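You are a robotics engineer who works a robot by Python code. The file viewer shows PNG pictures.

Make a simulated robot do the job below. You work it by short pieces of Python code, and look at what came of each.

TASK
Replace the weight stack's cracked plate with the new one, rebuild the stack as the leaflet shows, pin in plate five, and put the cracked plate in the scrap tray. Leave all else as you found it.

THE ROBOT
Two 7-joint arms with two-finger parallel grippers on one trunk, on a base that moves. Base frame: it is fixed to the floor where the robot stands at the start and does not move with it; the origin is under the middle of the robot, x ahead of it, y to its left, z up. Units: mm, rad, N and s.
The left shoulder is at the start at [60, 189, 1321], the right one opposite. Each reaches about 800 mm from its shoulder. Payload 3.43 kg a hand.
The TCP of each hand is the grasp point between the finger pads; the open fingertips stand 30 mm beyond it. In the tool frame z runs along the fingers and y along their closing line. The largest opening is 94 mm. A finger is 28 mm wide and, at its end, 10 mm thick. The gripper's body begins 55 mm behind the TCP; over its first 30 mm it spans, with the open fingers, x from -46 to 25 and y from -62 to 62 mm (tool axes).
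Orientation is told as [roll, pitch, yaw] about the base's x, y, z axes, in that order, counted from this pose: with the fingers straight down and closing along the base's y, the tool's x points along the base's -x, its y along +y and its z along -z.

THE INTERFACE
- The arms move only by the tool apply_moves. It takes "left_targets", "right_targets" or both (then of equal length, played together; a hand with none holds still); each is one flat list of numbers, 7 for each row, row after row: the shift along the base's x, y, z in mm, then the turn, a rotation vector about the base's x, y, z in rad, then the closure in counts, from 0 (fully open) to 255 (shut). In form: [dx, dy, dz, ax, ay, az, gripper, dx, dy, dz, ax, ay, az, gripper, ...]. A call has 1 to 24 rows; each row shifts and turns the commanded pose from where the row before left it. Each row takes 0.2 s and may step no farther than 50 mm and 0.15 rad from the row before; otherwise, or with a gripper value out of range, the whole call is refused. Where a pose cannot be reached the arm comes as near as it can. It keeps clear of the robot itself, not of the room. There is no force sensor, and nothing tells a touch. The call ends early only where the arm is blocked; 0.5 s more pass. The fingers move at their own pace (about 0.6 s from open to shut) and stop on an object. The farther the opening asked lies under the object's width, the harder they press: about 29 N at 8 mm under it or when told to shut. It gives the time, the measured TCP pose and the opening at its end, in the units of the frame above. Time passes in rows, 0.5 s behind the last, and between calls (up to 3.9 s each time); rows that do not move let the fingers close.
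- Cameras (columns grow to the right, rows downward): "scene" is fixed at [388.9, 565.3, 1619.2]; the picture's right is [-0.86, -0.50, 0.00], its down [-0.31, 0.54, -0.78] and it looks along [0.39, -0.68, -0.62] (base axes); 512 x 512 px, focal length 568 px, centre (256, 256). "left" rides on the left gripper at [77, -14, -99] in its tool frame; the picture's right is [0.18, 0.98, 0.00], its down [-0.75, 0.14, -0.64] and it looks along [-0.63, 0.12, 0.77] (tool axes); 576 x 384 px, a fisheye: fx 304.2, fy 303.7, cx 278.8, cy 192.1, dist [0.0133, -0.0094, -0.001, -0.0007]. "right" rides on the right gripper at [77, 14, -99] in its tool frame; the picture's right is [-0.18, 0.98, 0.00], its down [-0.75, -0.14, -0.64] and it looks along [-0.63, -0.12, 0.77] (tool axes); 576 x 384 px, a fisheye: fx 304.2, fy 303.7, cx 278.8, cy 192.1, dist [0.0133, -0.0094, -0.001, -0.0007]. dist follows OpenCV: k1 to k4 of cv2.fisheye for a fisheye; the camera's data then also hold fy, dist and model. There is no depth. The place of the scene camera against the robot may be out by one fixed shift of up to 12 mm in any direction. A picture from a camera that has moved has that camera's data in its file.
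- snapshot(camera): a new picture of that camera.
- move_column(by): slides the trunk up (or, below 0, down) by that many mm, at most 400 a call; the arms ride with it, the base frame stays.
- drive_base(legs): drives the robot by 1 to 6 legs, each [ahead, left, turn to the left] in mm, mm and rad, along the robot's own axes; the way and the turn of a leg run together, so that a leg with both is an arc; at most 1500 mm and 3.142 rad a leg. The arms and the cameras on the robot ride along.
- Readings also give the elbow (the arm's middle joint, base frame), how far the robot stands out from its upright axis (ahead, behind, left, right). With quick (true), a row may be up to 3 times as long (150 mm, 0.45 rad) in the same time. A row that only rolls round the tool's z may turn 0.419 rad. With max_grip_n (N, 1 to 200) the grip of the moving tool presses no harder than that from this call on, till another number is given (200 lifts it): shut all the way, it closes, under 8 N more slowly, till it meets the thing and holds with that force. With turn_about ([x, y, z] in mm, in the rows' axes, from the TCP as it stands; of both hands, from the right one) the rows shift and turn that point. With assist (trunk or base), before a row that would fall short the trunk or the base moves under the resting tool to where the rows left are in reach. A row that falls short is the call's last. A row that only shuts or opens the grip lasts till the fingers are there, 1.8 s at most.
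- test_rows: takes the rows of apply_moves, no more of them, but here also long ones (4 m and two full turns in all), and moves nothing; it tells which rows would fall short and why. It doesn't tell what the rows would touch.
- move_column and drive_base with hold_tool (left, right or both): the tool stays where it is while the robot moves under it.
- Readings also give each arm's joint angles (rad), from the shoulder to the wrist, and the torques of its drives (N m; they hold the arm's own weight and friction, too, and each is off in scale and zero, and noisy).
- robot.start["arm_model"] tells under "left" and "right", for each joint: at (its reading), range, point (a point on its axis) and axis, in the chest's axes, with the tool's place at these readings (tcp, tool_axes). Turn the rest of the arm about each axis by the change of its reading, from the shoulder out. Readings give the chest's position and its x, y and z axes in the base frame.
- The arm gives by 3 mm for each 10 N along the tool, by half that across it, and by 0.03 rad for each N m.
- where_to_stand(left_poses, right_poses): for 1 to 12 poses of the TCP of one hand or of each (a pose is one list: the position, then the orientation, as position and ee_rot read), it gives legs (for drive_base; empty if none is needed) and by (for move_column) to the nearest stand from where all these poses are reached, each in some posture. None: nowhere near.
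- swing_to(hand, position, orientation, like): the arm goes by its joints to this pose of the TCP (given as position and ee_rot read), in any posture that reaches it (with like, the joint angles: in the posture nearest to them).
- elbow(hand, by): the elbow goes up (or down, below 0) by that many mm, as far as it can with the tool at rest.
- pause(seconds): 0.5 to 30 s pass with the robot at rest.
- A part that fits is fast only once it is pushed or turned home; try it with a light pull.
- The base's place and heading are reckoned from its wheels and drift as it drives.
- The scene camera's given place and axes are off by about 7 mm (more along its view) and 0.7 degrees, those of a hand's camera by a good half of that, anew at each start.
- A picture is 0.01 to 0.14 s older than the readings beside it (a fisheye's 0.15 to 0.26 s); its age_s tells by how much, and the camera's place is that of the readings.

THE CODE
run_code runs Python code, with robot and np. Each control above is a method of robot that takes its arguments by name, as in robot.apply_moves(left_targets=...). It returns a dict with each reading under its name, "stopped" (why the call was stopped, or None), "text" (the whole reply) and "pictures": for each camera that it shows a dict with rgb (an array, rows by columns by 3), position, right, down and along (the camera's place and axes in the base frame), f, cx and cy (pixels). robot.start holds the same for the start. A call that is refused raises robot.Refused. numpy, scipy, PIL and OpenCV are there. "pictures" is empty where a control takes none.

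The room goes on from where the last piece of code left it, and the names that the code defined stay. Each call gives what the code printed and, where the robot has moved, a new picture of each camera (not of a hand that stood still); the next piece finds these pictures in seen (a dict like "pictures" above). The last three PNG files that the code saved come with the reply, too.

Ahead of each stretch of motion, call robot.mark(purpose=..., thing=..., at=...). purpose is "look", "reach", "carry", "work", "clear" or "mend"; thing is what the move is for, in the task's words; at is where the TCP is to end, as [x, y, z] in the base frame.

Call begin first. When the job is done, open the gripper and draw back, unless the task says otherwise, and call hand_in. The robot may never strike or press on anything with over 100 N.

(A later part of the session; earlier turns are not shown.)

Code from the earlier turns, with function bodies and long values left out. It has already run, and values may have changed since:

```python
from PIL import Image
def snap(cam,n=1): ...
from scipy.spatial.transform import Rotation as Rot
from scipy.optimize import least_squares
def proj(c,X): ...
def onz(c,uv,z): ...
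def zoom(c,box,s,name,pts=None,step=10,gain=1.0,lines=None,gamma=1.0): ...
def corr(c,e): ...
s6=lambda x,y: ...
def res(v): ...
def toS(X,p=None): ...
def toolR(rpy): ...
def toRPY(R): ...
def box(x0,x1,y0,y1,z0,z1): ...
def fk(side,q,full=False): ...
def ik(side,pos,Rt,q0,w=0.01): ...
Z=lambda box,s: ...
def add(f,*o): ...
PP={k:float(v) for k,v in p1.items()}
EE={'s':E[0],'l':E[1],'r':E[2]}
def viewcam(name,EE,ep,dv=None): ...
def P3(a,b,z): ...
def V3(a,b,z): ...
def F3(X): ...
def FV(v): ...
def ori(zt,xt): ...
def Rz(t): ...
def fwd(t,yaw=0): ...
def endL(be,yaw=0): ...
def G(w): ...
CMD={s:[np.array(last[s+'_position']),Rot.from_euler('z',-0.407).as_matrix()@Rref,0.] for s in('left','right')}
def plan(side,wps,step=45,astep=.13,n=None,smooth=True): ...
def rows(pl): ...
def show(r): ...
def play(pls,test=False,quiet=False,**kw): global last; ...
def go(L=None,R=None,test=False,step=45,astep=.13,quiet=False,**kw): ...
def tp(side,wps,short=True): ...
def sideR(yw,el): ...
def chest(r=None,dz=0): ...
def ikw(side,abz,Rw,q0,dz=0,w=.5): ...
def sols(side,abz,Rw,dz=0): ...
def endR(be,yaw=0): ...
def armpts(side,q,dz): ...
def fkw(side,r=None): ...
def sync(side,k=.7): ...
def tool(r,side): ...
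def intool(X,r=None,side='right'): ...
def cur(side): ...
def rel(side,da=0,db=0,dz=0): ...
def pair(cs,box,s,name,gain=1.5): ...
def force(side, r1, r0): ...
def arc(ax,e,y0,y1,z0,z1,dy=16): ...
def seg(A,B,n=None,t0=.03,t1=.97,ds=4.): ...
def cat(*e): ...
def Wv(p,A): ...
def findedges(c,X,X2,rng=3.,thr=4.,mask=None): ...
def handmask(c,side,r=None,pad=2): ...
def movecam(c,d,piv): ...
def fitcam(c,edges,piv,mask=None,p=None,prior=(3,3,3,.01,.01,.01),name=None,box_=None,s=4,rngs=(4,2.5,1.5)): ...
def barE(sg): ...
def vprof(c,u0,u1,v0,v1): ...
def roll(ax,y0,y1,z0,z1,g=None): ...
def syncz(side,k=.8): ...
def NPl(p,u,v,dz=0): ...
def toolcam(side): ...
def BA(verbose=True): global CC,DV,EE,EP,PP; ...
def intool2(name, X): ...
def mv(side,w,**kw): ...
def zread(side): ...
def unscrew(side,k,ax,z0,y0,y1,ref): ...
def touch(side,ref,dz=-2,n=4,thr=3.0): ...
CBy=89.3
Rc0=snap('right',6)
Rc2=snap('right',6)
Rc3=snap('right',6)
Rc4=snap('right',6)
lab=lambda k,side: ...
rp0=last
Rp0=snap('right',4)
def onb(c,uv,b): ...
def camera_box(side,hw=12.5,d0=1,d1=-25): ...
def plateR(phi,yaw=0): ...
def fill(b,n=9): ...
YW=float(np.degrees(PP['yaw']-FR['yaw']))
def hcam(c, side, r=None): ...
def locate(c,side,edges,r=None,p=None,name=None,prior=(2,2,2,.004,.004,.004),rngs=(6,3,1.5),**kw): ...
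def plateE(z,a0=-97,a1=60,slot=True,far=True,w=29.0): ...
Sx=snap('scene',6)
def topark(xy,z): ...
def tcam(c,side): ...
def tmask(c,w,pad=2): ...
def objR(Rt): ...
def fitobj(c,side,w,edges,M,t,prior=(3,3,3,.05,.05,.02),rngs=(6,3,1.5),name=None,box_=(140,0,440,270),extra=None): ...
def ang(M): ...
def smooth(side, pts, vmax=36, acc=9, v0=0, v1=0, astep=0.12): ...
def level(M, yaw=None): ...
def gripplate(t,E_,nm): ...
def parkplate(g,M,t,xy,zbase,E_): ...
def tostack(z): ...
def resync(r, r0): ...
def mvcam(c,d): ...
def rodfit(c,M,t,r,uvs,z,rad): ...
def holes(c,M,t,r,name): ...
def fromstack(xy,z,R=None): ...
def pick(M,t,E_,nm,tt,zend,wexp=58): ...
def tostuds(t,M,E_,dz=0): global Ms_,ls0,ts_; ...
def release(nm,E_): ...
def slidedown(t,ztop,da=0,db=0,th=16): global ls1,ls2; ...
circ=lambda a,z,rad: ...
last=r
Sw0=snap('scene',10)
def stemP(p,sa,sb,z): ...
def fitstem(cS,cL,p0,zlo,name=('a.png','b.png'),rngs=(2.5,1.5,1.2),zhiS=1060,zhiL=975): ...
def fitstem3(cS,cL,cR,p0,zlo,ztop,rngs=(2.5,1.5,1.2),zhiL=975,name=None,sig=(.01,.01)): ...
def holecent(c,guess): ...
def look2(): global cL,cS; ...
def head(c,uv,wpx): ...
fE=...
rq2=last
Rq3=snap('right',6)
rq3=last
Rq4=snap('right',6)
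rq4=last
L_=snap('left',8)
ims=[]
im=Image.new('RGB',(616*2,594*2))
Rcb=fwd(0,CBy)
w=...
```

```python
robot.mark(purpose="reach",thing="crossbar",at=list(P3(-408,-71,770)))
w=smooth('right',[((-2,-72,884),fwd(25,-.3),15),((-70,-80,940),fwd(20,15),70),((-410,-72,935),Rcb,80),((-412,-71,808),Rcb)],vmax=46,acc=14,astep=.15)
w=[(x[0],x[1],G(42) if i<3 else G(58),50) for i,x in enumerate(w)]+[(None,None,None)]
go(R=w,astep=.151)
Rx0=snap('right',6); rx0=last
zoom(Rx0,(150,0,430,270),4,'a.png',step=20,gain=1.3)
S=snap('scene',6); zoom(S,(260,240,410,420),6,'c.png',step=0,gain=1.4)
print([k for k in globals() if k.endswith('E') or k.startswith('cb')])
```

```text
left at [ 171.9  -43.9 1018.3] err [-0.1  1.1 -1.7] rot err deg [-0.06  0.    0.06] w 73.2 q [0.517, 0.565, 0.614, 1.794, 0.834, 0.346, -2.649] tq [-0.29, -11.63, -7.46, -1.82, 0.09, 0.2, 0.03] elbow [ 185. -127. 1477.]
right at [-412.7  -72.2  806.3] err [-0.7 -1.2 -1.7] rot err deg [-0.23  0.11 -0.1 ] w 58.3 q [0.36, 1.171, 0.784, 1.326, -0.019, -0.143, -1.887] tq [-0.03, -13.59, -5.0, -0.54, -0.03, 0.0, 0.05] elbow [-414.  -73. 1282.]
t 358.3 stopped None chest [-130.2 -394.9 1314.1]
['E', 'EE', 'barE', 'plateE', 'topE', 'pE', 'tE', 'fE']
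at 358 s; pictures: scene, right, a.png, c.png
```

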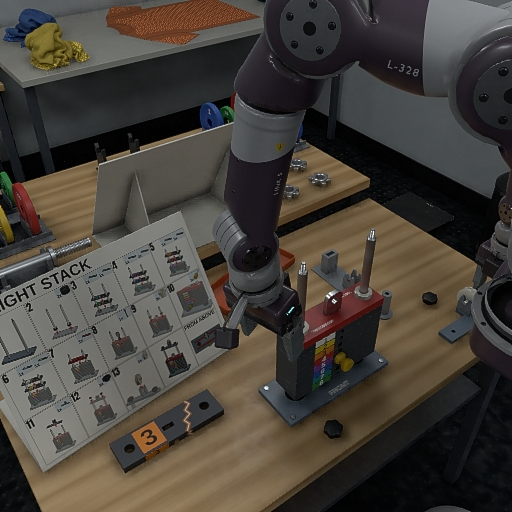

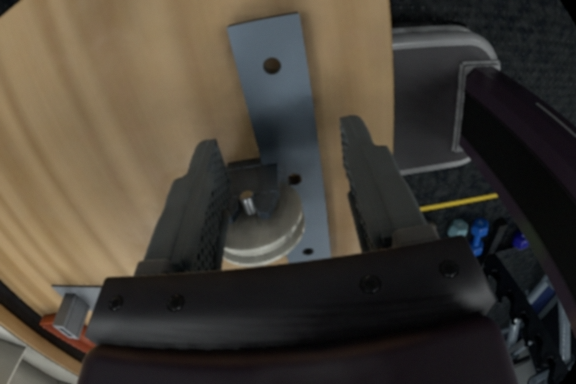

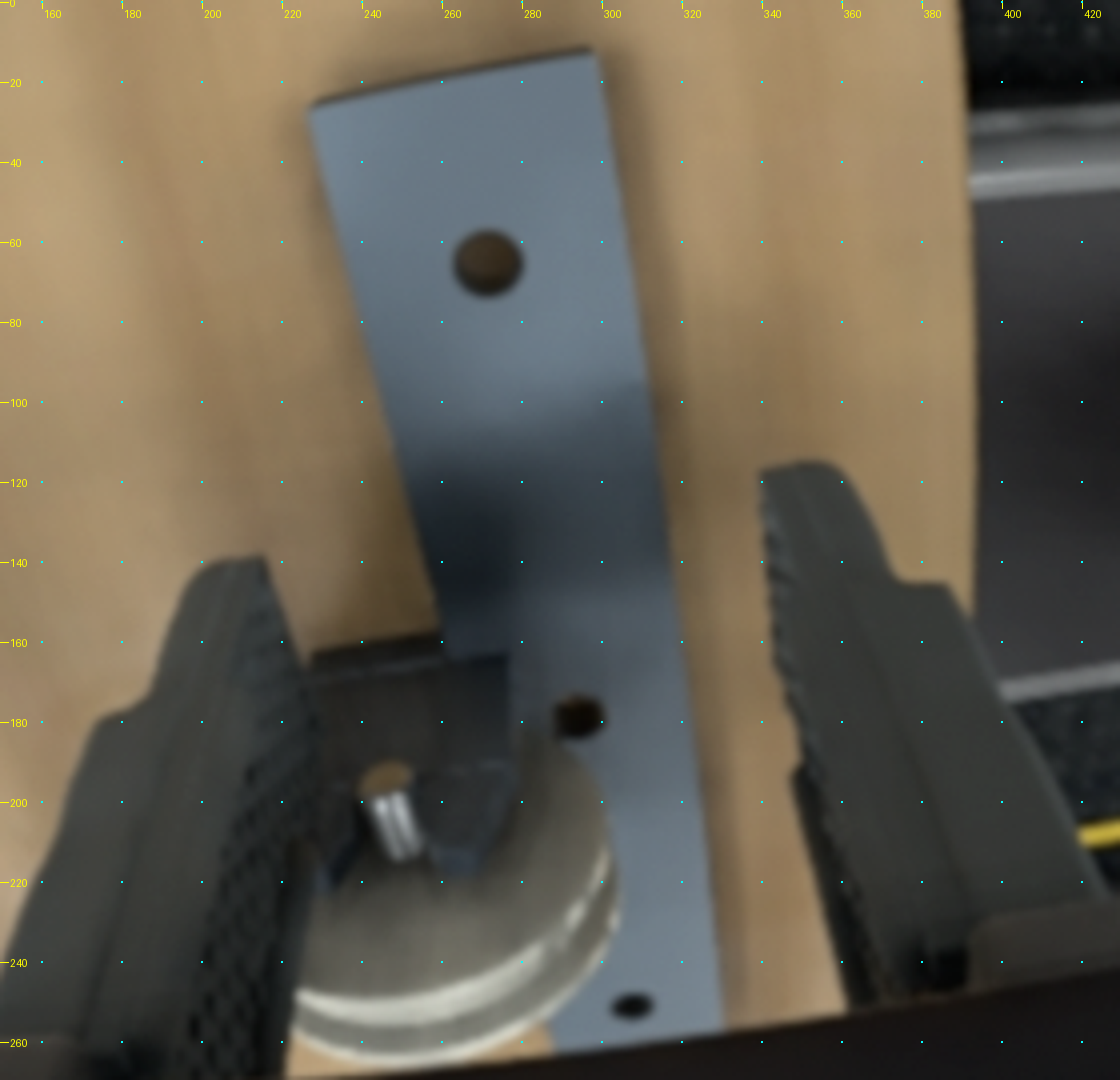

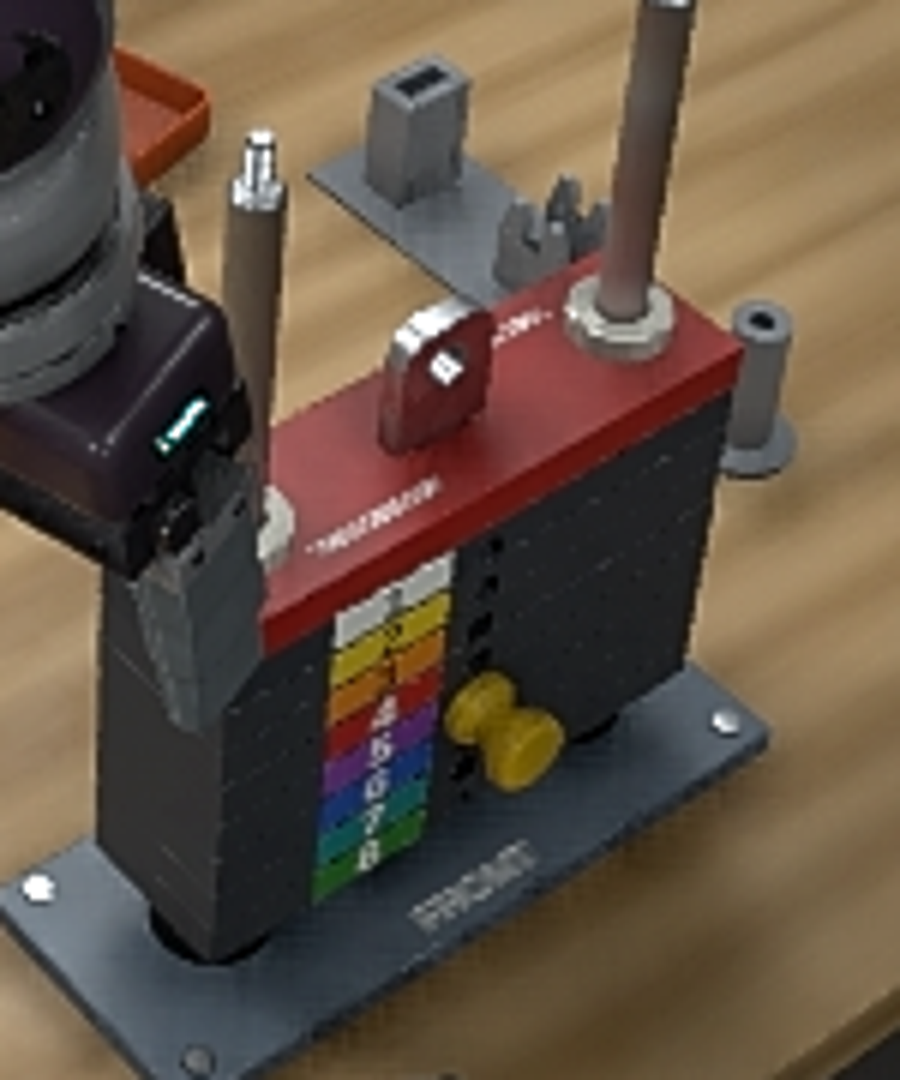

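```python
def ring(a,b,z,r,n=16):
    th=np.linspace(0,2*np.pi,n,endpoint=False); return np.c_[a+r*np.cos(th),b+r*np.sin(th),np.full(n,z)],np.c_[-np.sin(th),np.cos(th),0*th]
cE=cat(seg((-97,17.9,0),(-22,17.9,0)),seg((-97,-17.9,0),(70,-17.9,0)),seg((-99.8,-16,0),(-99.8,16,0)),ring(-75,0,0,4.55))
MC0=objR(fwd(0,90+YW))
for n,w_,t0 in((Rc0,36,(-34,0,19.5)),(Rc3,36,(-34,0,19.5)),(Rc4,36,(-34,0,20))):
    Mq,tq,inf=fitobj(n,'right',w_,cE,MC0,np.array(t0,float),prior=(3,3,3,.02,.02,.02),rngs=(6,3,1.2)); print(tq,np.degrees(Rot.from_matrix(Mq@MC0.T).as_rotvec()),inf)
MCr,tCr=Mq,tq
Mx,tx,inf=fitobj(Rx0,'right',58,cE,MC0,np.array([-38,0,57.]),prior=(4,4,3,.01,.01,.02),rngs=(8,3,1.2),name='a.png',box_=(170,0,400,270)); T_,R_=tool(rx0,'right'); print(tx,np.degrees(Rot.from_matrix(Mx@MC0.T).as_rotvec()),inf,F3(T_+R_@tx))
```

```text
[-35.57   -0.362  20.029] [-1.22   0.189 -0.033] (36, 0.11)
[-35.514  -0.359  20.42 ] [-1.038  0.553 -0.02 ] (40, 0.1)
[-35.633  -0.272  19.561] [-0.6    0.131  0.025] (41, 0.09)
[-40.717   0.993  56.783] [0.013 0.442 0.483] (79, 0.12) [-371.841  -72.381  749.595]
at 358 s; pictures: a.png
```

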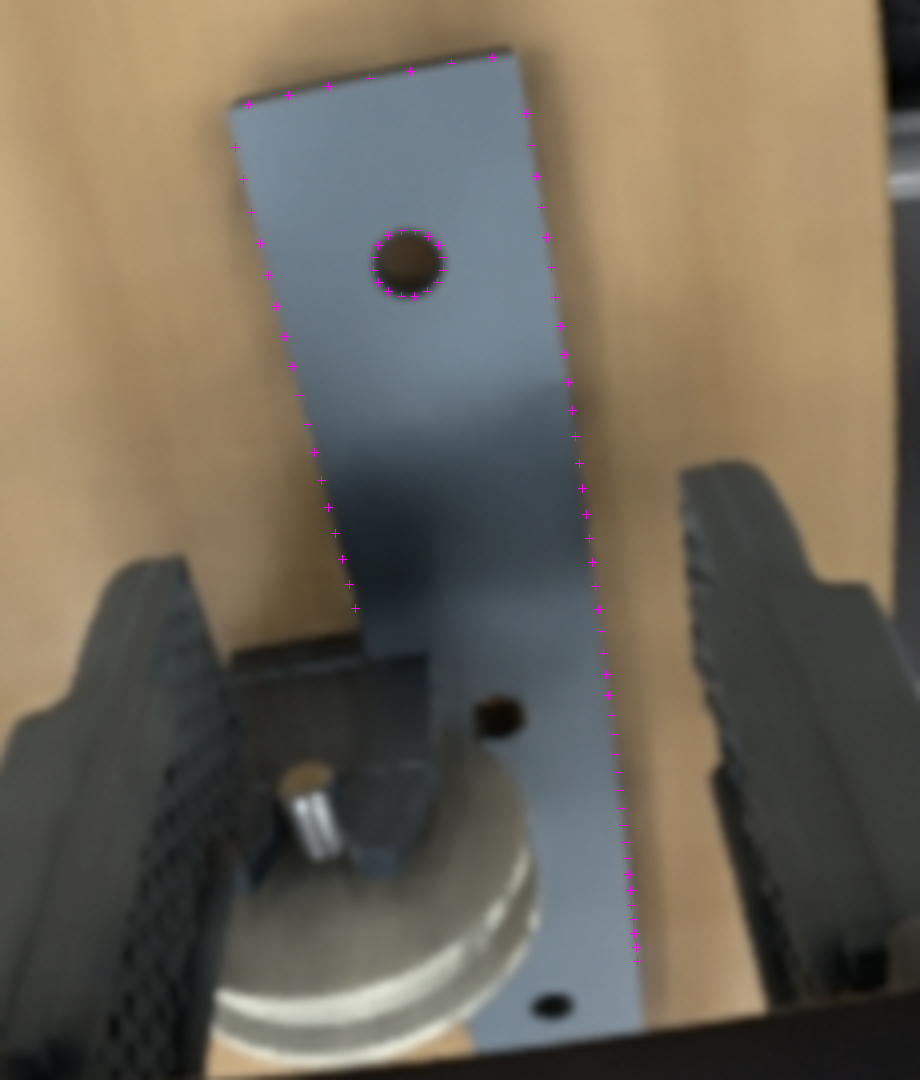

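```python
tt=np.array([-36.3,-.3,20.3]); g=cur('right')+FV(R_@(tx-tt))
Rg=CMD['right'][1]@Rot.from_rotvec([0,0,Rot.from_matrix(Mx@MC0.T).as_rotvec()[2]]).as_matrix(); print(g)
go(R=smooth('right',[(tuple(g),Rg)],vmax=12,acc=6)+[(None,None,255),(None,None,255)],quiet=True); r1_=last; print(last['right_grip_width'],F3(last['right_position']))
c=snap('right',4); M1,t1,inf=fitobj(c,'right',36,cE,MC0,tt,prior=(3,3,3,.02,.02,.02),rngs=(6,3,1.2)); print('gripped',t1,np.degrees(Rot.from_matrix(M1@MC0.T).as_rotvec()),inf)
robot.mark(purpose="carry",thing="crossbar",at=list(P3(-38,2,1080)))
go(R=[(rel('right',0,0,3),None,None,3),(rel('right',0,0,12),None,None,9),(None,None,None)],quiet=True); print('load',force('right',last,r1_),F3(last['right_position']))
c=snap('right',4); M2,t2,inf=fitobj(c,'right',36,cE,M1,t1,prior=(3,3,3,.02,.02,.02),rngs=(6,3,1.2)); print('lifted',t2,np.degrees(Rot.from_matrix(M2@MC0.T).as_rotvec()),inf)
```

```text
[-407.495  -72.084  771.521]
35.7 [-408.037  -73.81   771.4  ]
gripped [-35.443  -0.285  20.57 ] [-0.024 -0.217 -0.003] (43, 0.11)
load [-0.3 -0.2 -1.8] [-409.164  -73.638  781.3  ]
lifted [-35.524  -0.244  20.58 ] [-0.091 -0.27  -0.023] (43, 0.13)
at 362 s; pictures: scene, right
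```

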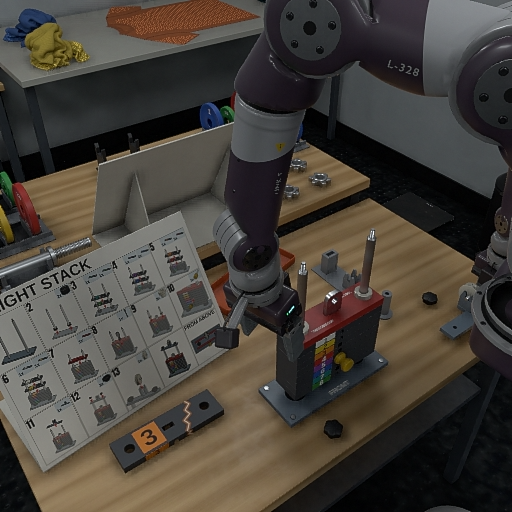

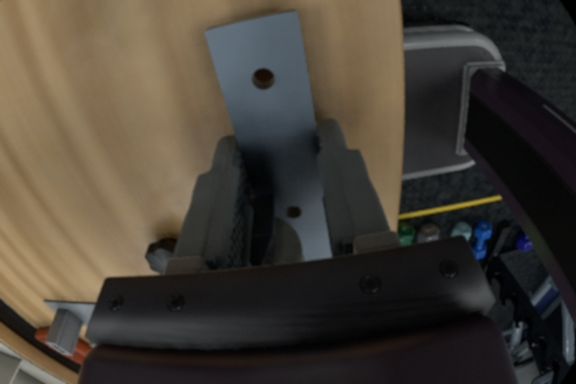

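```python
RC=fwd(0,89.6); c0=cur('right')
w=smooth('right',[((c0[0],c0[1],1010),None,90),((-270,-25,1130),RC,70),((-37.2,2.8,1128),RC,22),((-37.2,2.8,1104),RC)],vmax=42,acc=10)+[(None,None,None),(None,None,None)]
go(R=w,test=True,astep=.15); print(np.round([x[0] for x in w[:-2]]))
```

```text
right 23 every row is in reach
[[-407.  -72.  789.]
 [-407.  -72.  804.]
 [-407.  -72.  828.]
 [-407.  -72.  862.]
 [-407.  -72.  903.]
 [-406.  -72.  944.]
 [-398.  -69.  984.]
 [-381.  -63. 1021.]
 [-357.  -55. 1052.]
 [-328.  -45. 1079.]
 [-297.  -35. 1103.]
 [-261.  -26. 1120.]
 [-221.  -19. 1129.]
 [-181.  -14. 1129.]
 [-140.   -9. 1129.]
 [-103.   -5. 1129.]
 [ -73.   -1. 1128.]
 [ -49.    1. 1128.]
 [ -37.    3. 1119.]
 [ -37.    3. 1108.]
 [ -37.    3. 1104.]]
at 362 s; pictures: scene
```

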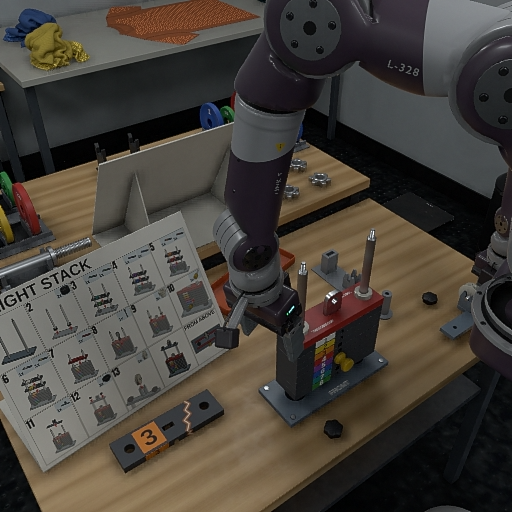

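```python
go(R=w,astep=.15)
Rx1=snap('right',8); rx1=last; Sx1=snap('scene',10)
M3,t3,inf=fitobj(Rx1,'right',36,cE,M2,t2,prior=(3,3,3,.02,.02,.02),rngs=(6,3,1.2)); print(t3,np.degrees(Rot.from_matrix(M3@MC0.T).as_rotvec()),inf)
ims=[]
for n in [Rc3,Rx1]:
    zoom(n,(240,55,290,105),14,'c.png',step=5,gain=1.6,gamma=.8); ims.append(Image.open('c.png').copy())
im=Image.new('RGB',(700*2,700))
for i,x in enumerate(ims): im.paste(x,(700*i,0))
im.save('c.png')
zoom(Sx1,(275,195,400,300),10,'b.png',step=10,gain=1.4)
ims=[]
for n in [Rc3,Rx1]:
    zoom(n,(190,0,390,200),4,'a.png',step=10,gain=1.3); ims.append(Image.open('a.png').copy())
im=Image.new('RGB',(800*2,800))
for i,x in enumerate(ims): im.paste(x,(800*i,0))
im.save('a.png')
```

```text
left at [ 173.4  -43.2 1016.8] err [ 1.4  1.8 -3.2] rot err deg [-0.02 -0.07  0.1 ] w 73.2 q [0.517, 0.572, 0.627, 1.782, 0.85, 0.34, -2.665] tq [-0.44, -11.47, -7.37, -1.72, 0.08, 0.22, 0.04] elbow [ 186. -127. 1479.]
right at [ -36.3    2.3 1103. ] err [ 0.9 -0.5 -1. ] rot err deg [-0.11 -0.    0.11] w 35.7 q [-0.684, 0.614, 0.401, 1.475, -0.003, 0.649, -0.864] tq [0.43, -18.67, -12.81, -6.21, 0.17, -0.06, -0.02] elbow [-160. -149. 1502.]
t 366.4 stopped None chest [-127.9 -395.5 1319.3]
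[-35.477  -0.305  22.248] [-0.338  1.402  0.09 ] (43, 0.11)
at 366 s; pictures: scene, right, c.png, b.png, a.png
```

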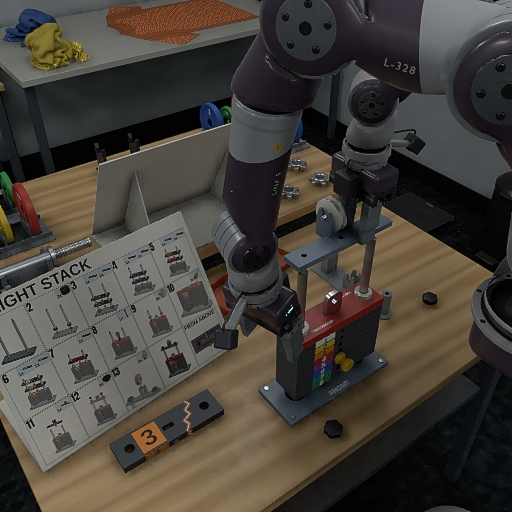

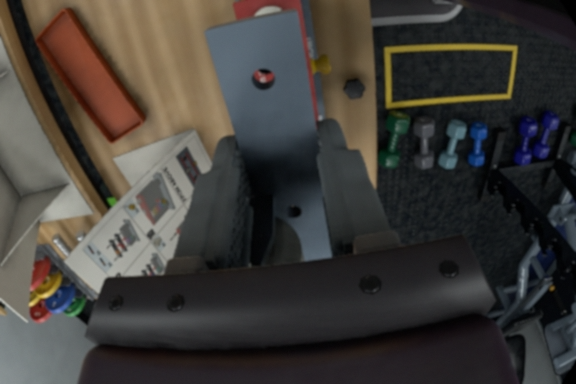

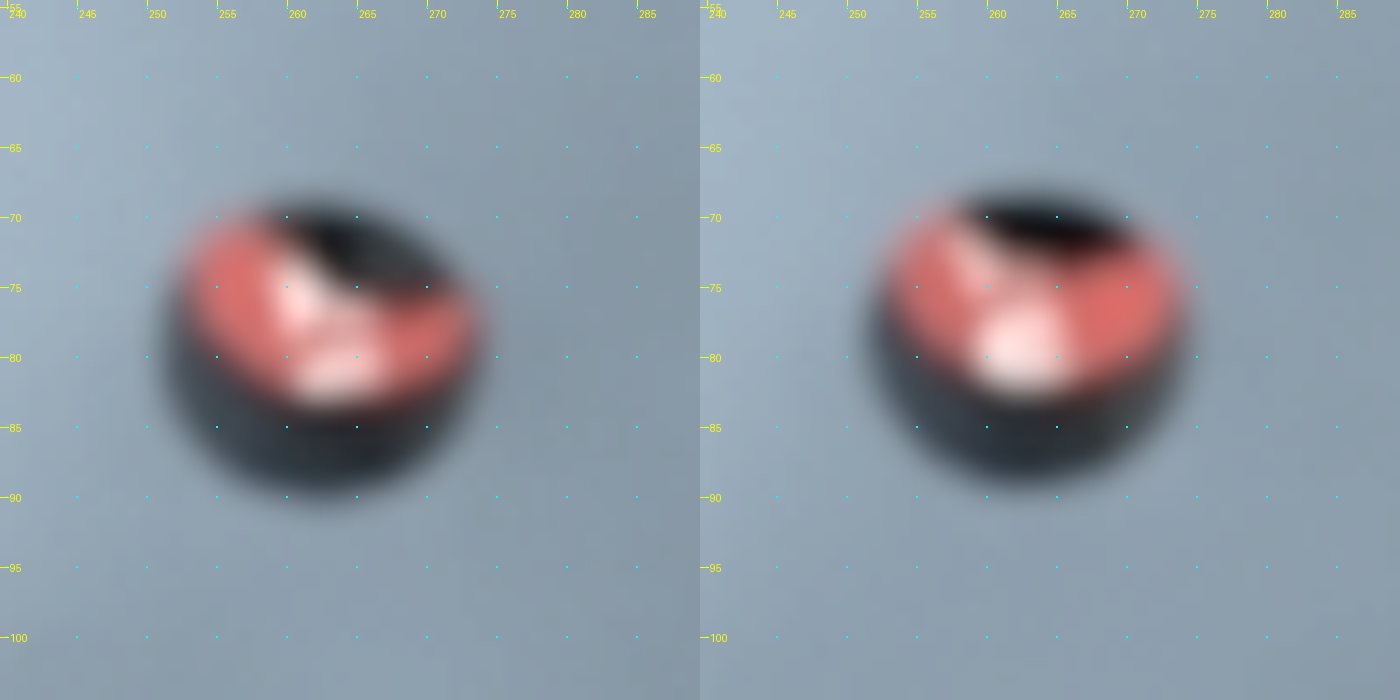

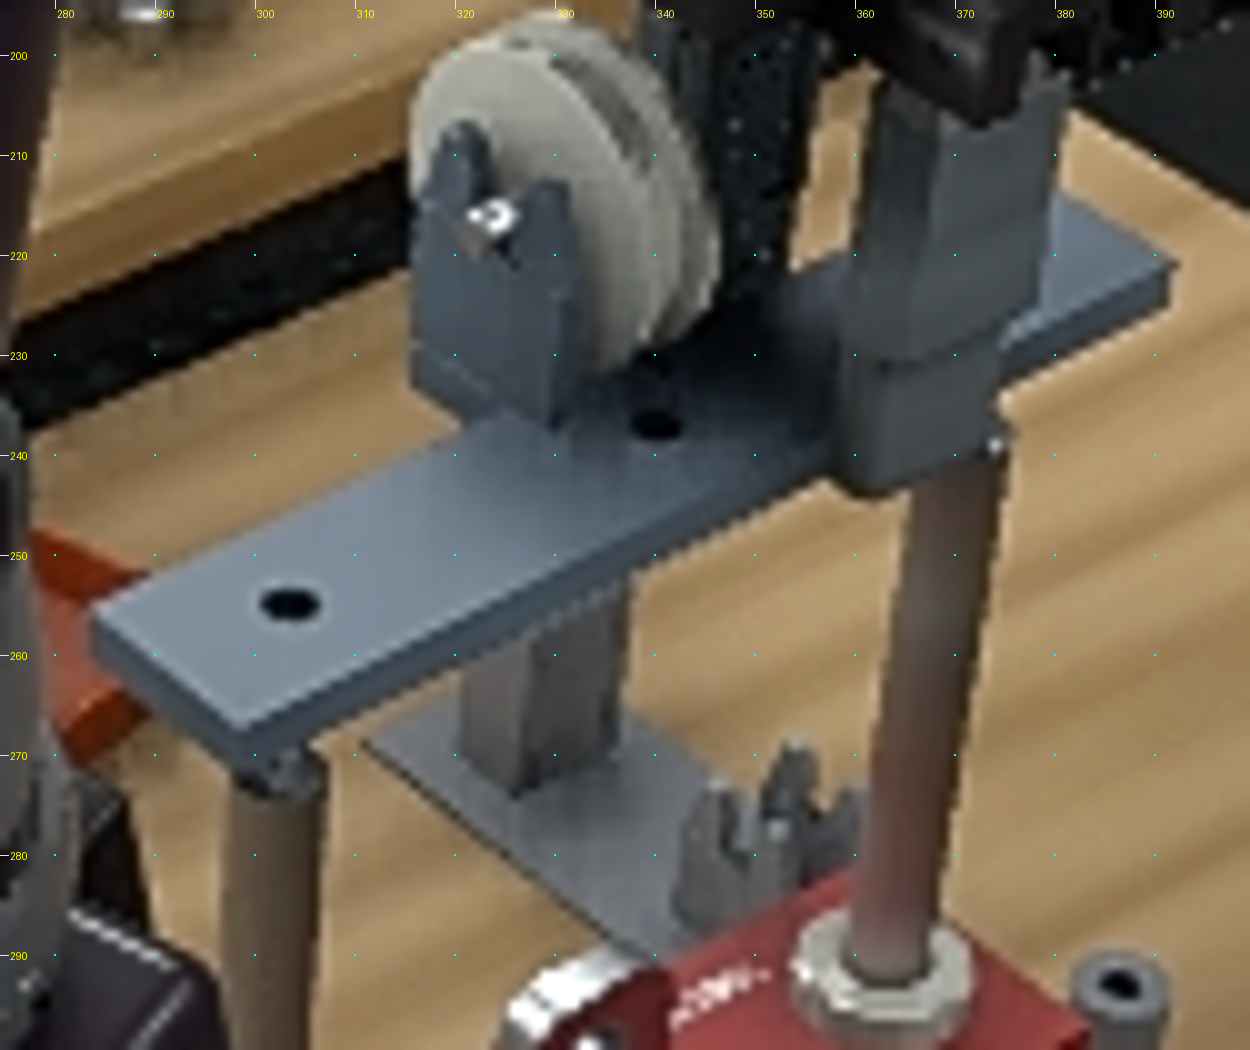

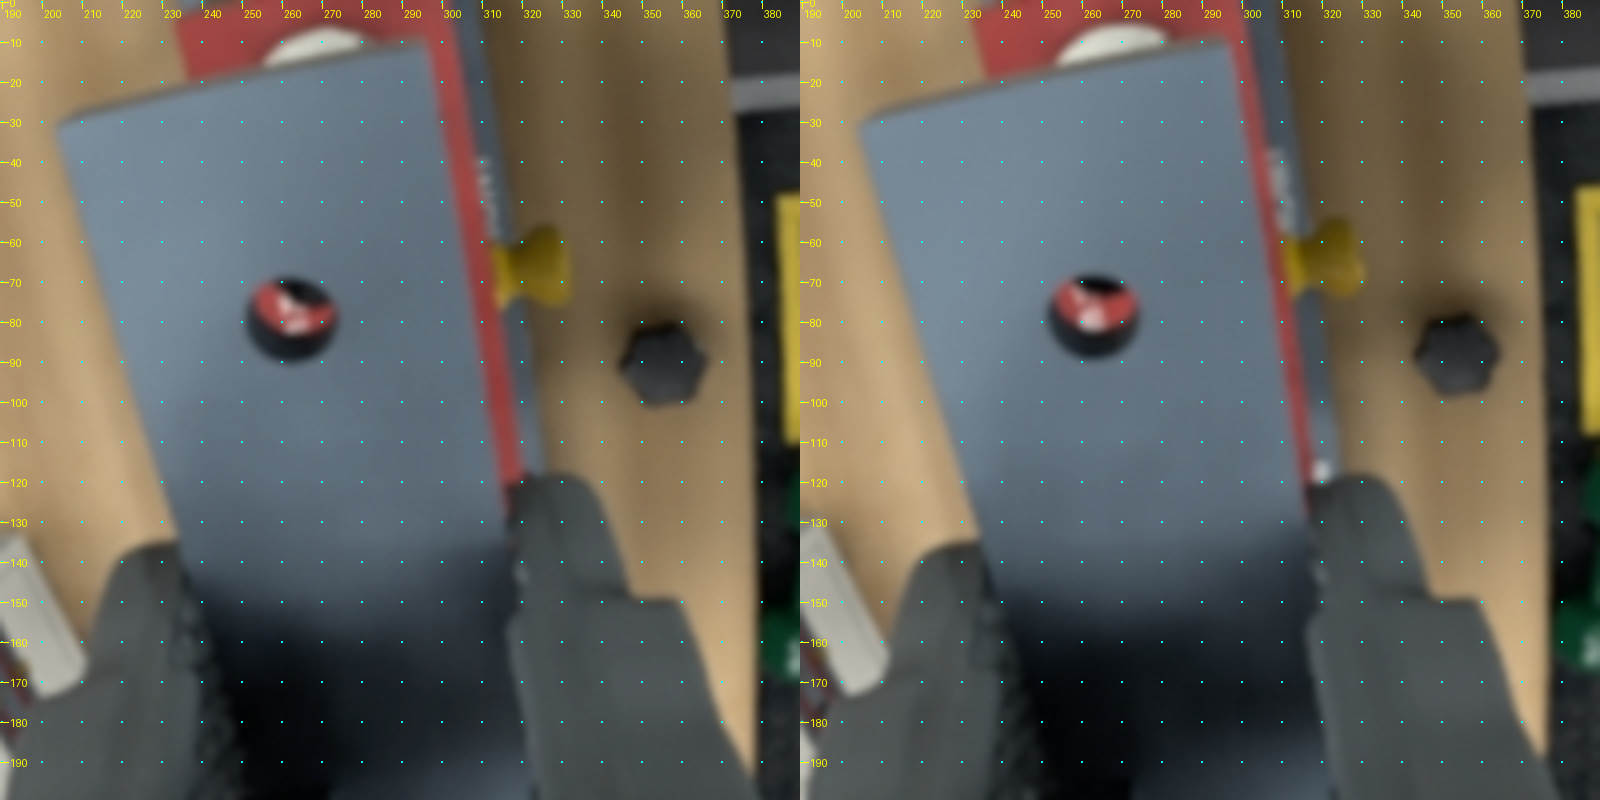

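```python
cS0=corr(Sx1,EE['s'])
bE=cat(seg((20,17.9,0),(97,17.9,0)),seg((-15,-17.9,0),(97,-17.9,0)),seg((-15,-17.9,-10),(97,-17.9,-10)),seg((-97,-17.9,-10),(-62,-17.9,-10)),seg((-97,-17.9,0),(-68,-17.9,0)),seg((99.8,-16,0),(99.8,16,0)),seg((99.8,-16,-10),(99.8,16,-10)),seg((-99.8,-16,0),(-99.8,10,0)),ring(75,0,0,4.55,10))
def barX(p,A): # p: a,b,z of the top centre, pitch (+a end up), yaw
    A=np.atleast_2d(A); return Wv(PP,np.c_[p[0]+A[:,0]-p[3]*A[:,2]+p[4]*A[:,1],p[1]+A[:,1]-p[4]*A[:,0],p[2]+A[:,2]+p[3]*A[:,0]])
def fitbar(c,p0,sig,name=None):
    p=np.array(p0,float)
    for rng in(2.5,1.5,1.2):
        q,n,ok=findedges(c,barX(p,bE[0]),barX(p,bE[0]+bE[1]),rng)
        f=lambda p:np.r_[((proj(c,barX(p,bE[0][ok]))-q[ok])*n[ok]).sum(1)/.3,(p-p0)/np.array(sig)]
        so=least_squares(f,p,loss='cauchy',x_scale=[1,1,1,.01,.01]); p=so.x
    if name: zoom(c,(275,195,400,300),10,name,pts=barX(p,bE[0][ok]),step=0,gain=1.4)
    return p,ok.sum(),np.median(abs(so.fun))*.3
for sig in([.5,.5,2,.02,.02],[.3,3,.5,.003,.02],[3,3,3,.02,.02]):
    p,n_,e_=fitbar(cS0,[0,0,1080.7,-.025,0],sig,'a.png'); print(p,n_,e_,'left hole',p[0]+75+p[3]*10,p[1]-75*p[4],p[2]+75*p[3]-10,'right',p[1]+75*p[4])
# the same fit on the seated bar as it was found
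for n in['S9','S8']:
    p,n_,e_=fitbar(corr(globals()[n],EE['s']),[0,0,1060,0,0],[.5,.5,2,.02,.02]); print(n,p,n_,e_)
for nm,(u,v) in {'L':(302.9,262.6),'R':(372.2,231)}.items(): print(nm,toS(onz(cS0,(u,v),1065.5),PP))
zoom(Sw0,(290,250,320,285),24,'b.png',step=5,gain=1.2,pts=Wv(PP,[(75,0,1065.5),(75,0,1050)])) if False else zoom(corr(Sw0,EE['s']),(290,250,320,285),24,'b.png',step=5,gain=1.0,lines=[Wv(PP,ring(75,0,z,r,30)[0]) for z,r in((1065.5,2.9),(1050,8))])
```

```text
[  -0.063    0.217 1082.042   -0.008    0.005] 113 0.11153287382494326 left hole 74.85263970109524 -0.16039342991749853 1071.4098609152393 right 0.5936582250279115
[  -1.278    1.399 1080.765   -0.011    0.002] 112 0.1067542903820631 left hole 73.61243017528625 1.2128543659161621 1069.9424976561506 right 1.5846715513621905
[  -1.994    2.074 1080.03    -0.012    0.001] 112 0.1057255995943331 left hole 72.8837138598049 1.9859485680088023 1069.1105289805575 right 2.161867417972843
S9 [  -0.113    0.037 1060.188   -0.      -0.002] 108 0.12807595201426086
S8 [  -0.05     0.053 1060.188    0.      -0.001] 104 0.1337751851604469
L [  74.149    0.95  1065.5  ]
R [ -71.385   -3.211 1065.5  ]
at 366 s; pictures: a.png, b.png
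```

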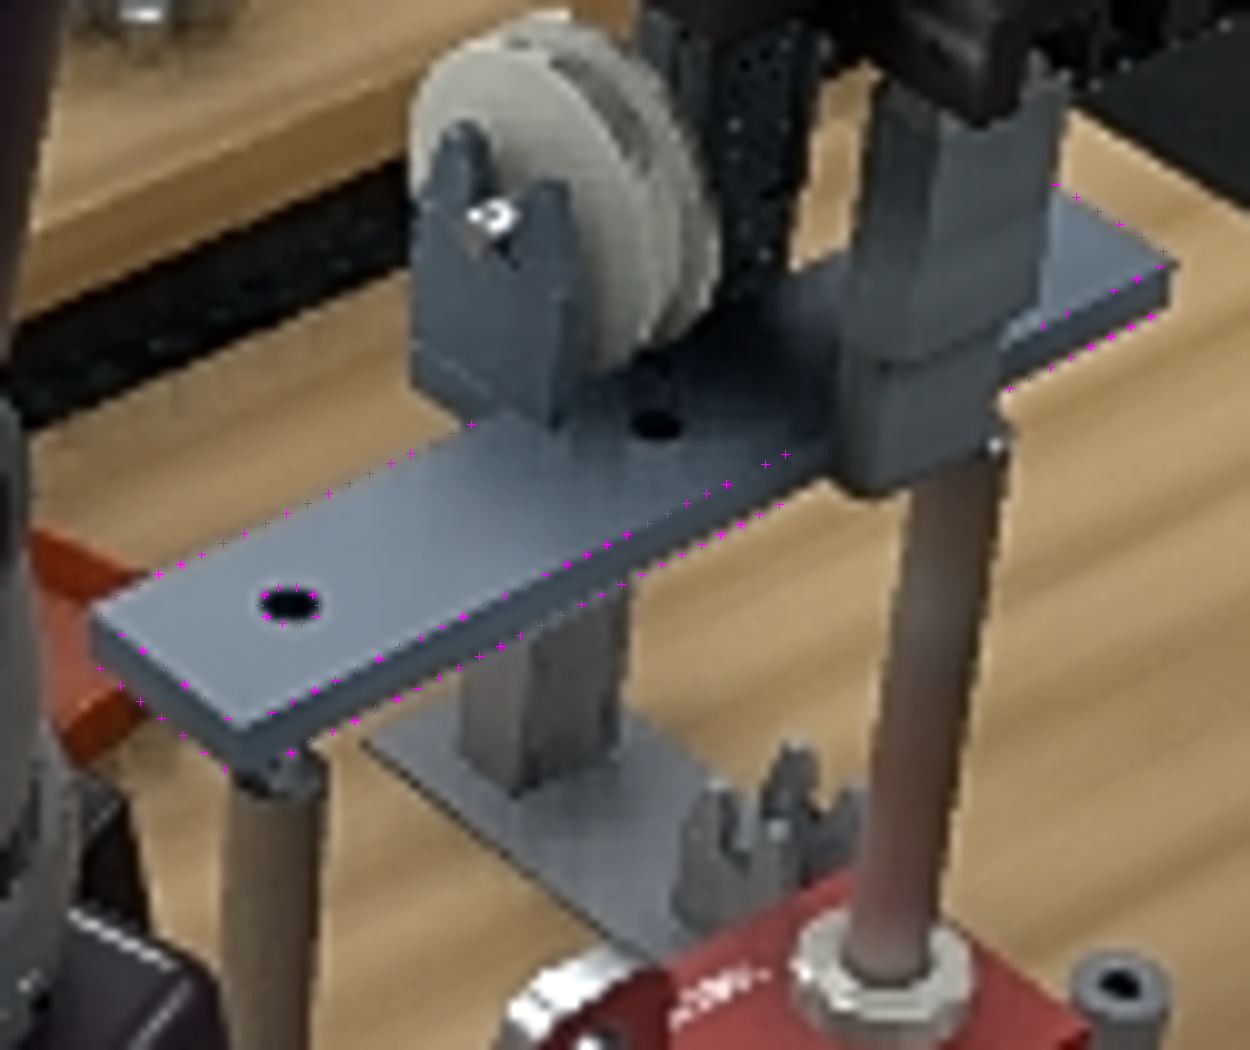

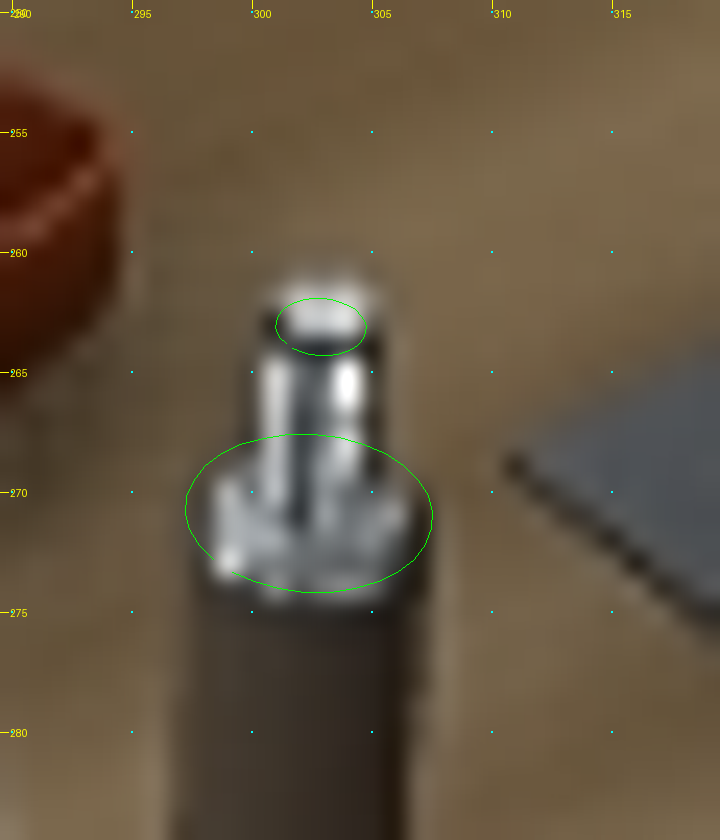

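```python
go(R=[((-37.3,2.7,1093),None,None,3),(None,None,None)],quiet=True); print(F3(last['right_position']),force('right',last,rx1),np.array(last['right_joint torques'])-rx1['right_joint torques'])
Rx2=snap('right',6); rx2=last; Sx2=snap('scene',10)
M4,t4,inf=fitobj(Rx2,'right',36,cE,M3,t3,prior=(3,3,3,.03,.03,.02),rngs=(6,3,1.2)); print(t4,np.degrees(Rot.from_matrix(M4@MC0.T).as_rotvec()),inf)
print(fitbar(corr(Sx2,EE['s']),[0,0,1071,-.01,0],[.5,.5,2,.02,.02],'a.png'))
ims=[]
for n in [Rc2,Rx2]:
    zoom(n,(240,55,290,105),14,'c.png',step=5,gain=1.6,gamma=.8); ims.append(Image.open('c.png').copy())
im=Image.new('RGB',(700*2,700))
for i,x in enumerate(ims): im.paste(x,(700*i,0))
im.save('c.png')
```

```text
[ -37.52     1.978 1091.1  ] [ 0.2 -1.9 -0.3] [ 0.65 -0.17 -0.56 -0.78 -0.15 -0.24 -0.1 ]
[-35.419  -0.302  22.668] [-0.287  1.801  0.107] (43, 0.11)
(array([   0.034,    0.135, 1071.52 ,   -0.007,    0.004]), np.int64(109), np.float64(0.07955712486272906))
at 368 s; pictures: scene, right, a.png, c.png
```

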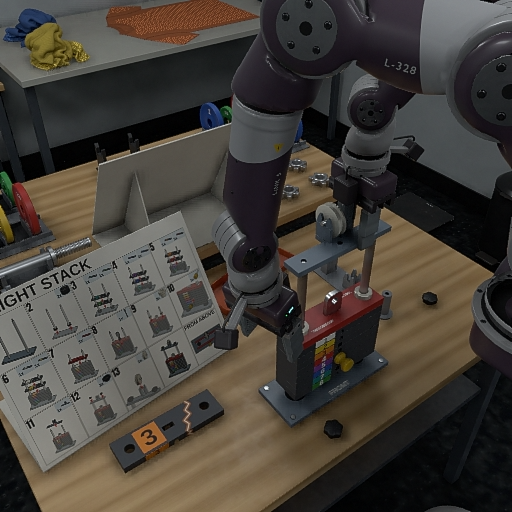

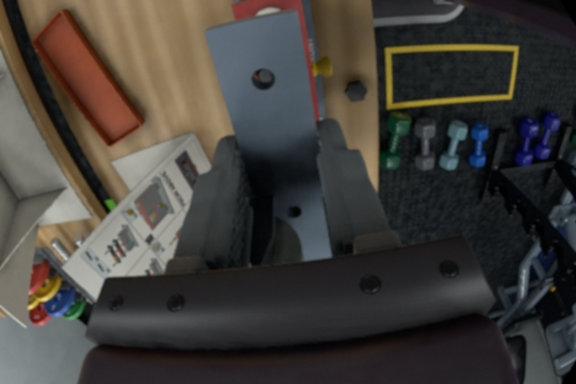

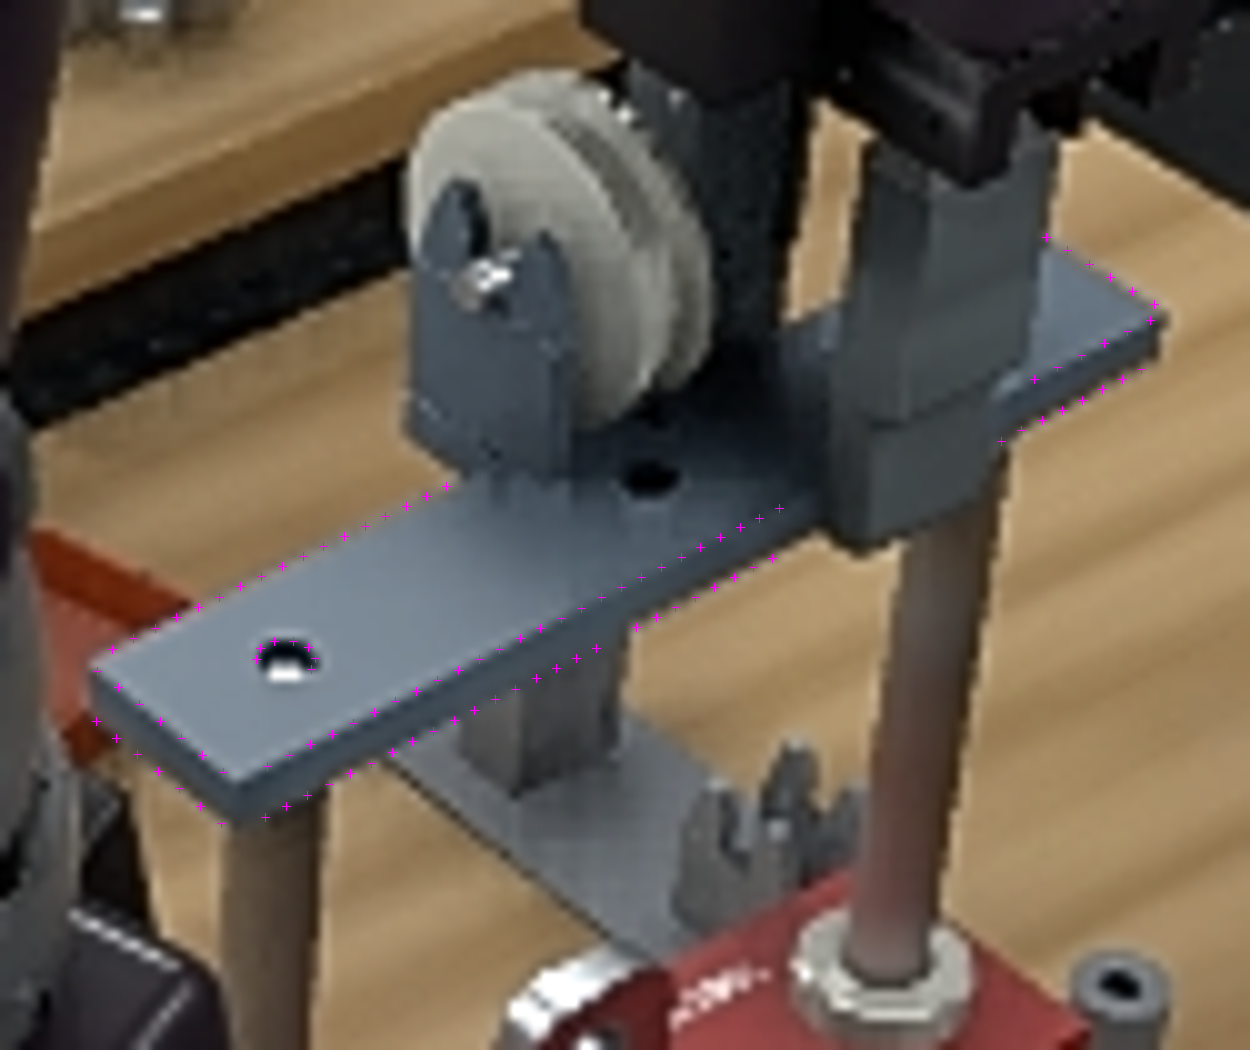

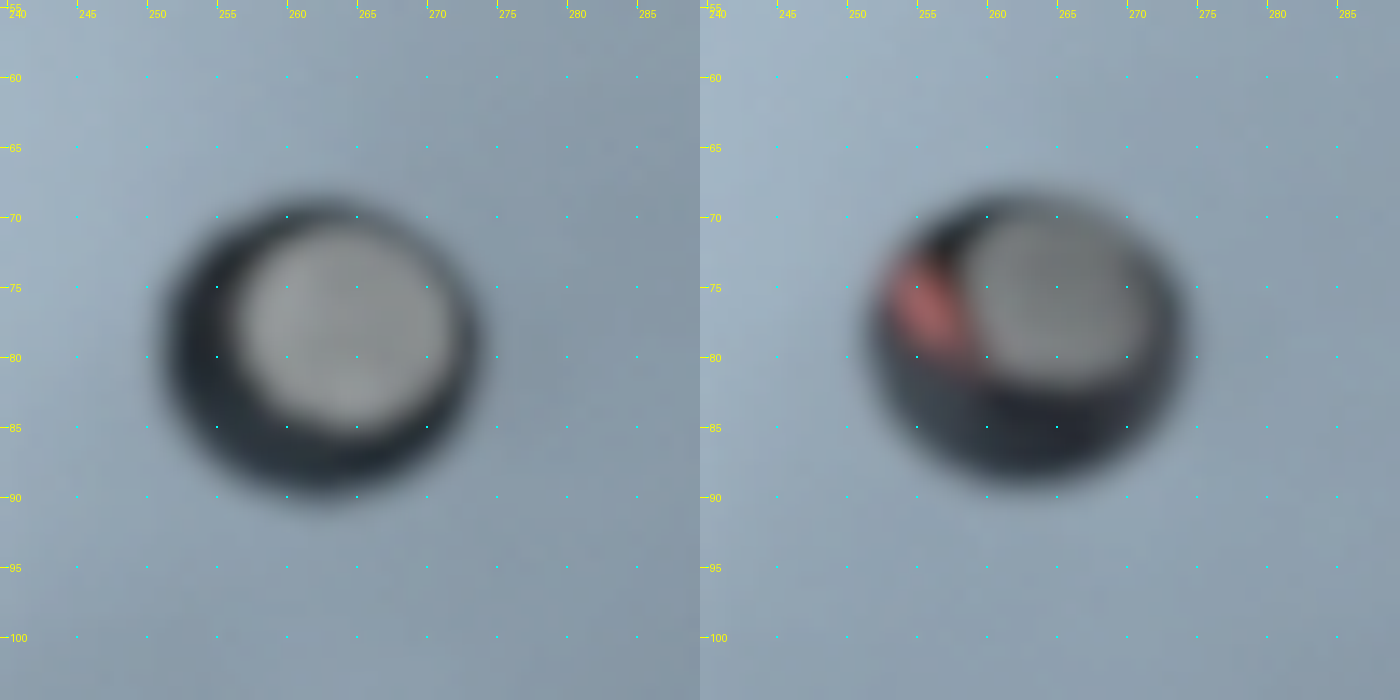

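```python
go(R=[((-37.5,2.5,1083),None,None,4),((-37.5,2.5,1079.5),None,None,3.5),(None,None,None)],quiet=True); print(F3(last['right_position']),force('right',last,rx1))
Sx3=snap('scene',10); print(fitbar(corr(Sx3,EE['s']),[0,0,1060,0,0],[.5,.5,2,.02,.02],'b.png'))
import types
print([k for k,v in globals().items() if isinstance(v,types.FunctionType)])
ims=[]
for n in ['Rfree_R','Rpark1','Lfree','Lpark2','Rd','Lb']:
    zoom(globals()[n],(190,70,380,260),3,'a.png',step=0,gain=1.6); ims.append(Image.open('a.png').copy())
im=Image.new('RGB',(570*3,570*2))
for i,x in enumerate(ims): im.paste(x,(570*(i%3),570*(i//3)))
im.save('a.png')
```

```text
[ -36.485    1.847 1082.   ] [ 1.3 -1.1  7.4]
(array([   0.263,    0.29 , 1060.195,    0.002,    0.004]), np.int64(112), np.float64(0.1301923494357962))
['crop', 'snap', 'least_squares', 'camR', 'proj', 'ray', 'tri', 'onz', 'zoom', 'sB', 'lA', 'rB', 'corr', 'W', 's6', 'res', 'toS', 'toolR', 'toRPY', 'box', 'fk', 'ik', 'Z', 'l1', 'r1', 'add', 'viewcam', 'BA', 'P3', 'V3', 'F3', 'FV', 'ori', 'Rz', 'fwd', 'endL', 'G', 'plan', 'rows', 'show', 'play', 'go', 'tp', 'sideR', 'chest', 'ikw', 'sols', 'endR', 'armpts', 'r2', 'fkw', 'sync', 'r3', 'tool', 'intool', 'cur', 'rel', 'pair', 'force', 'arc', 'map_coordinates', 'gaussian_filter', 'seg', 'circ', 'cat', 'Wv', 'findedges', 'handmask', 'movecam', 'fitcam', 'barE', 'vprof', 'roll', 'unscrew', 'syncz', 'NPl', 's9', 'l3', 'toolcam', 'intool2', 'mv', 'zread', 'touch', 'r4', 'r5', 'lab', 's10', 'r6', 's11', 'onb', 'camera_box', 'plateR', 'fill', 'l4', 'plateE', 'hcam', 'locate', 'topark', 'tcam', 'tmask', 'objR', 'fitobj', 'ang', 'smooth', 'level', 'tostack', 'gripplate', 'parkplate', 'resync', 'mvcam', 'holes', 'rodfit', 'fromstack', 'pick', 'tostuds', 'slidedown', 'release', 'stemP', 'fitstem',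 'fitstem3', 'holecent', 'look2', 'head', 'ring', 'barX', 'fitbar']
at 369 s; pictures: scene, right, b.png, a.png
```

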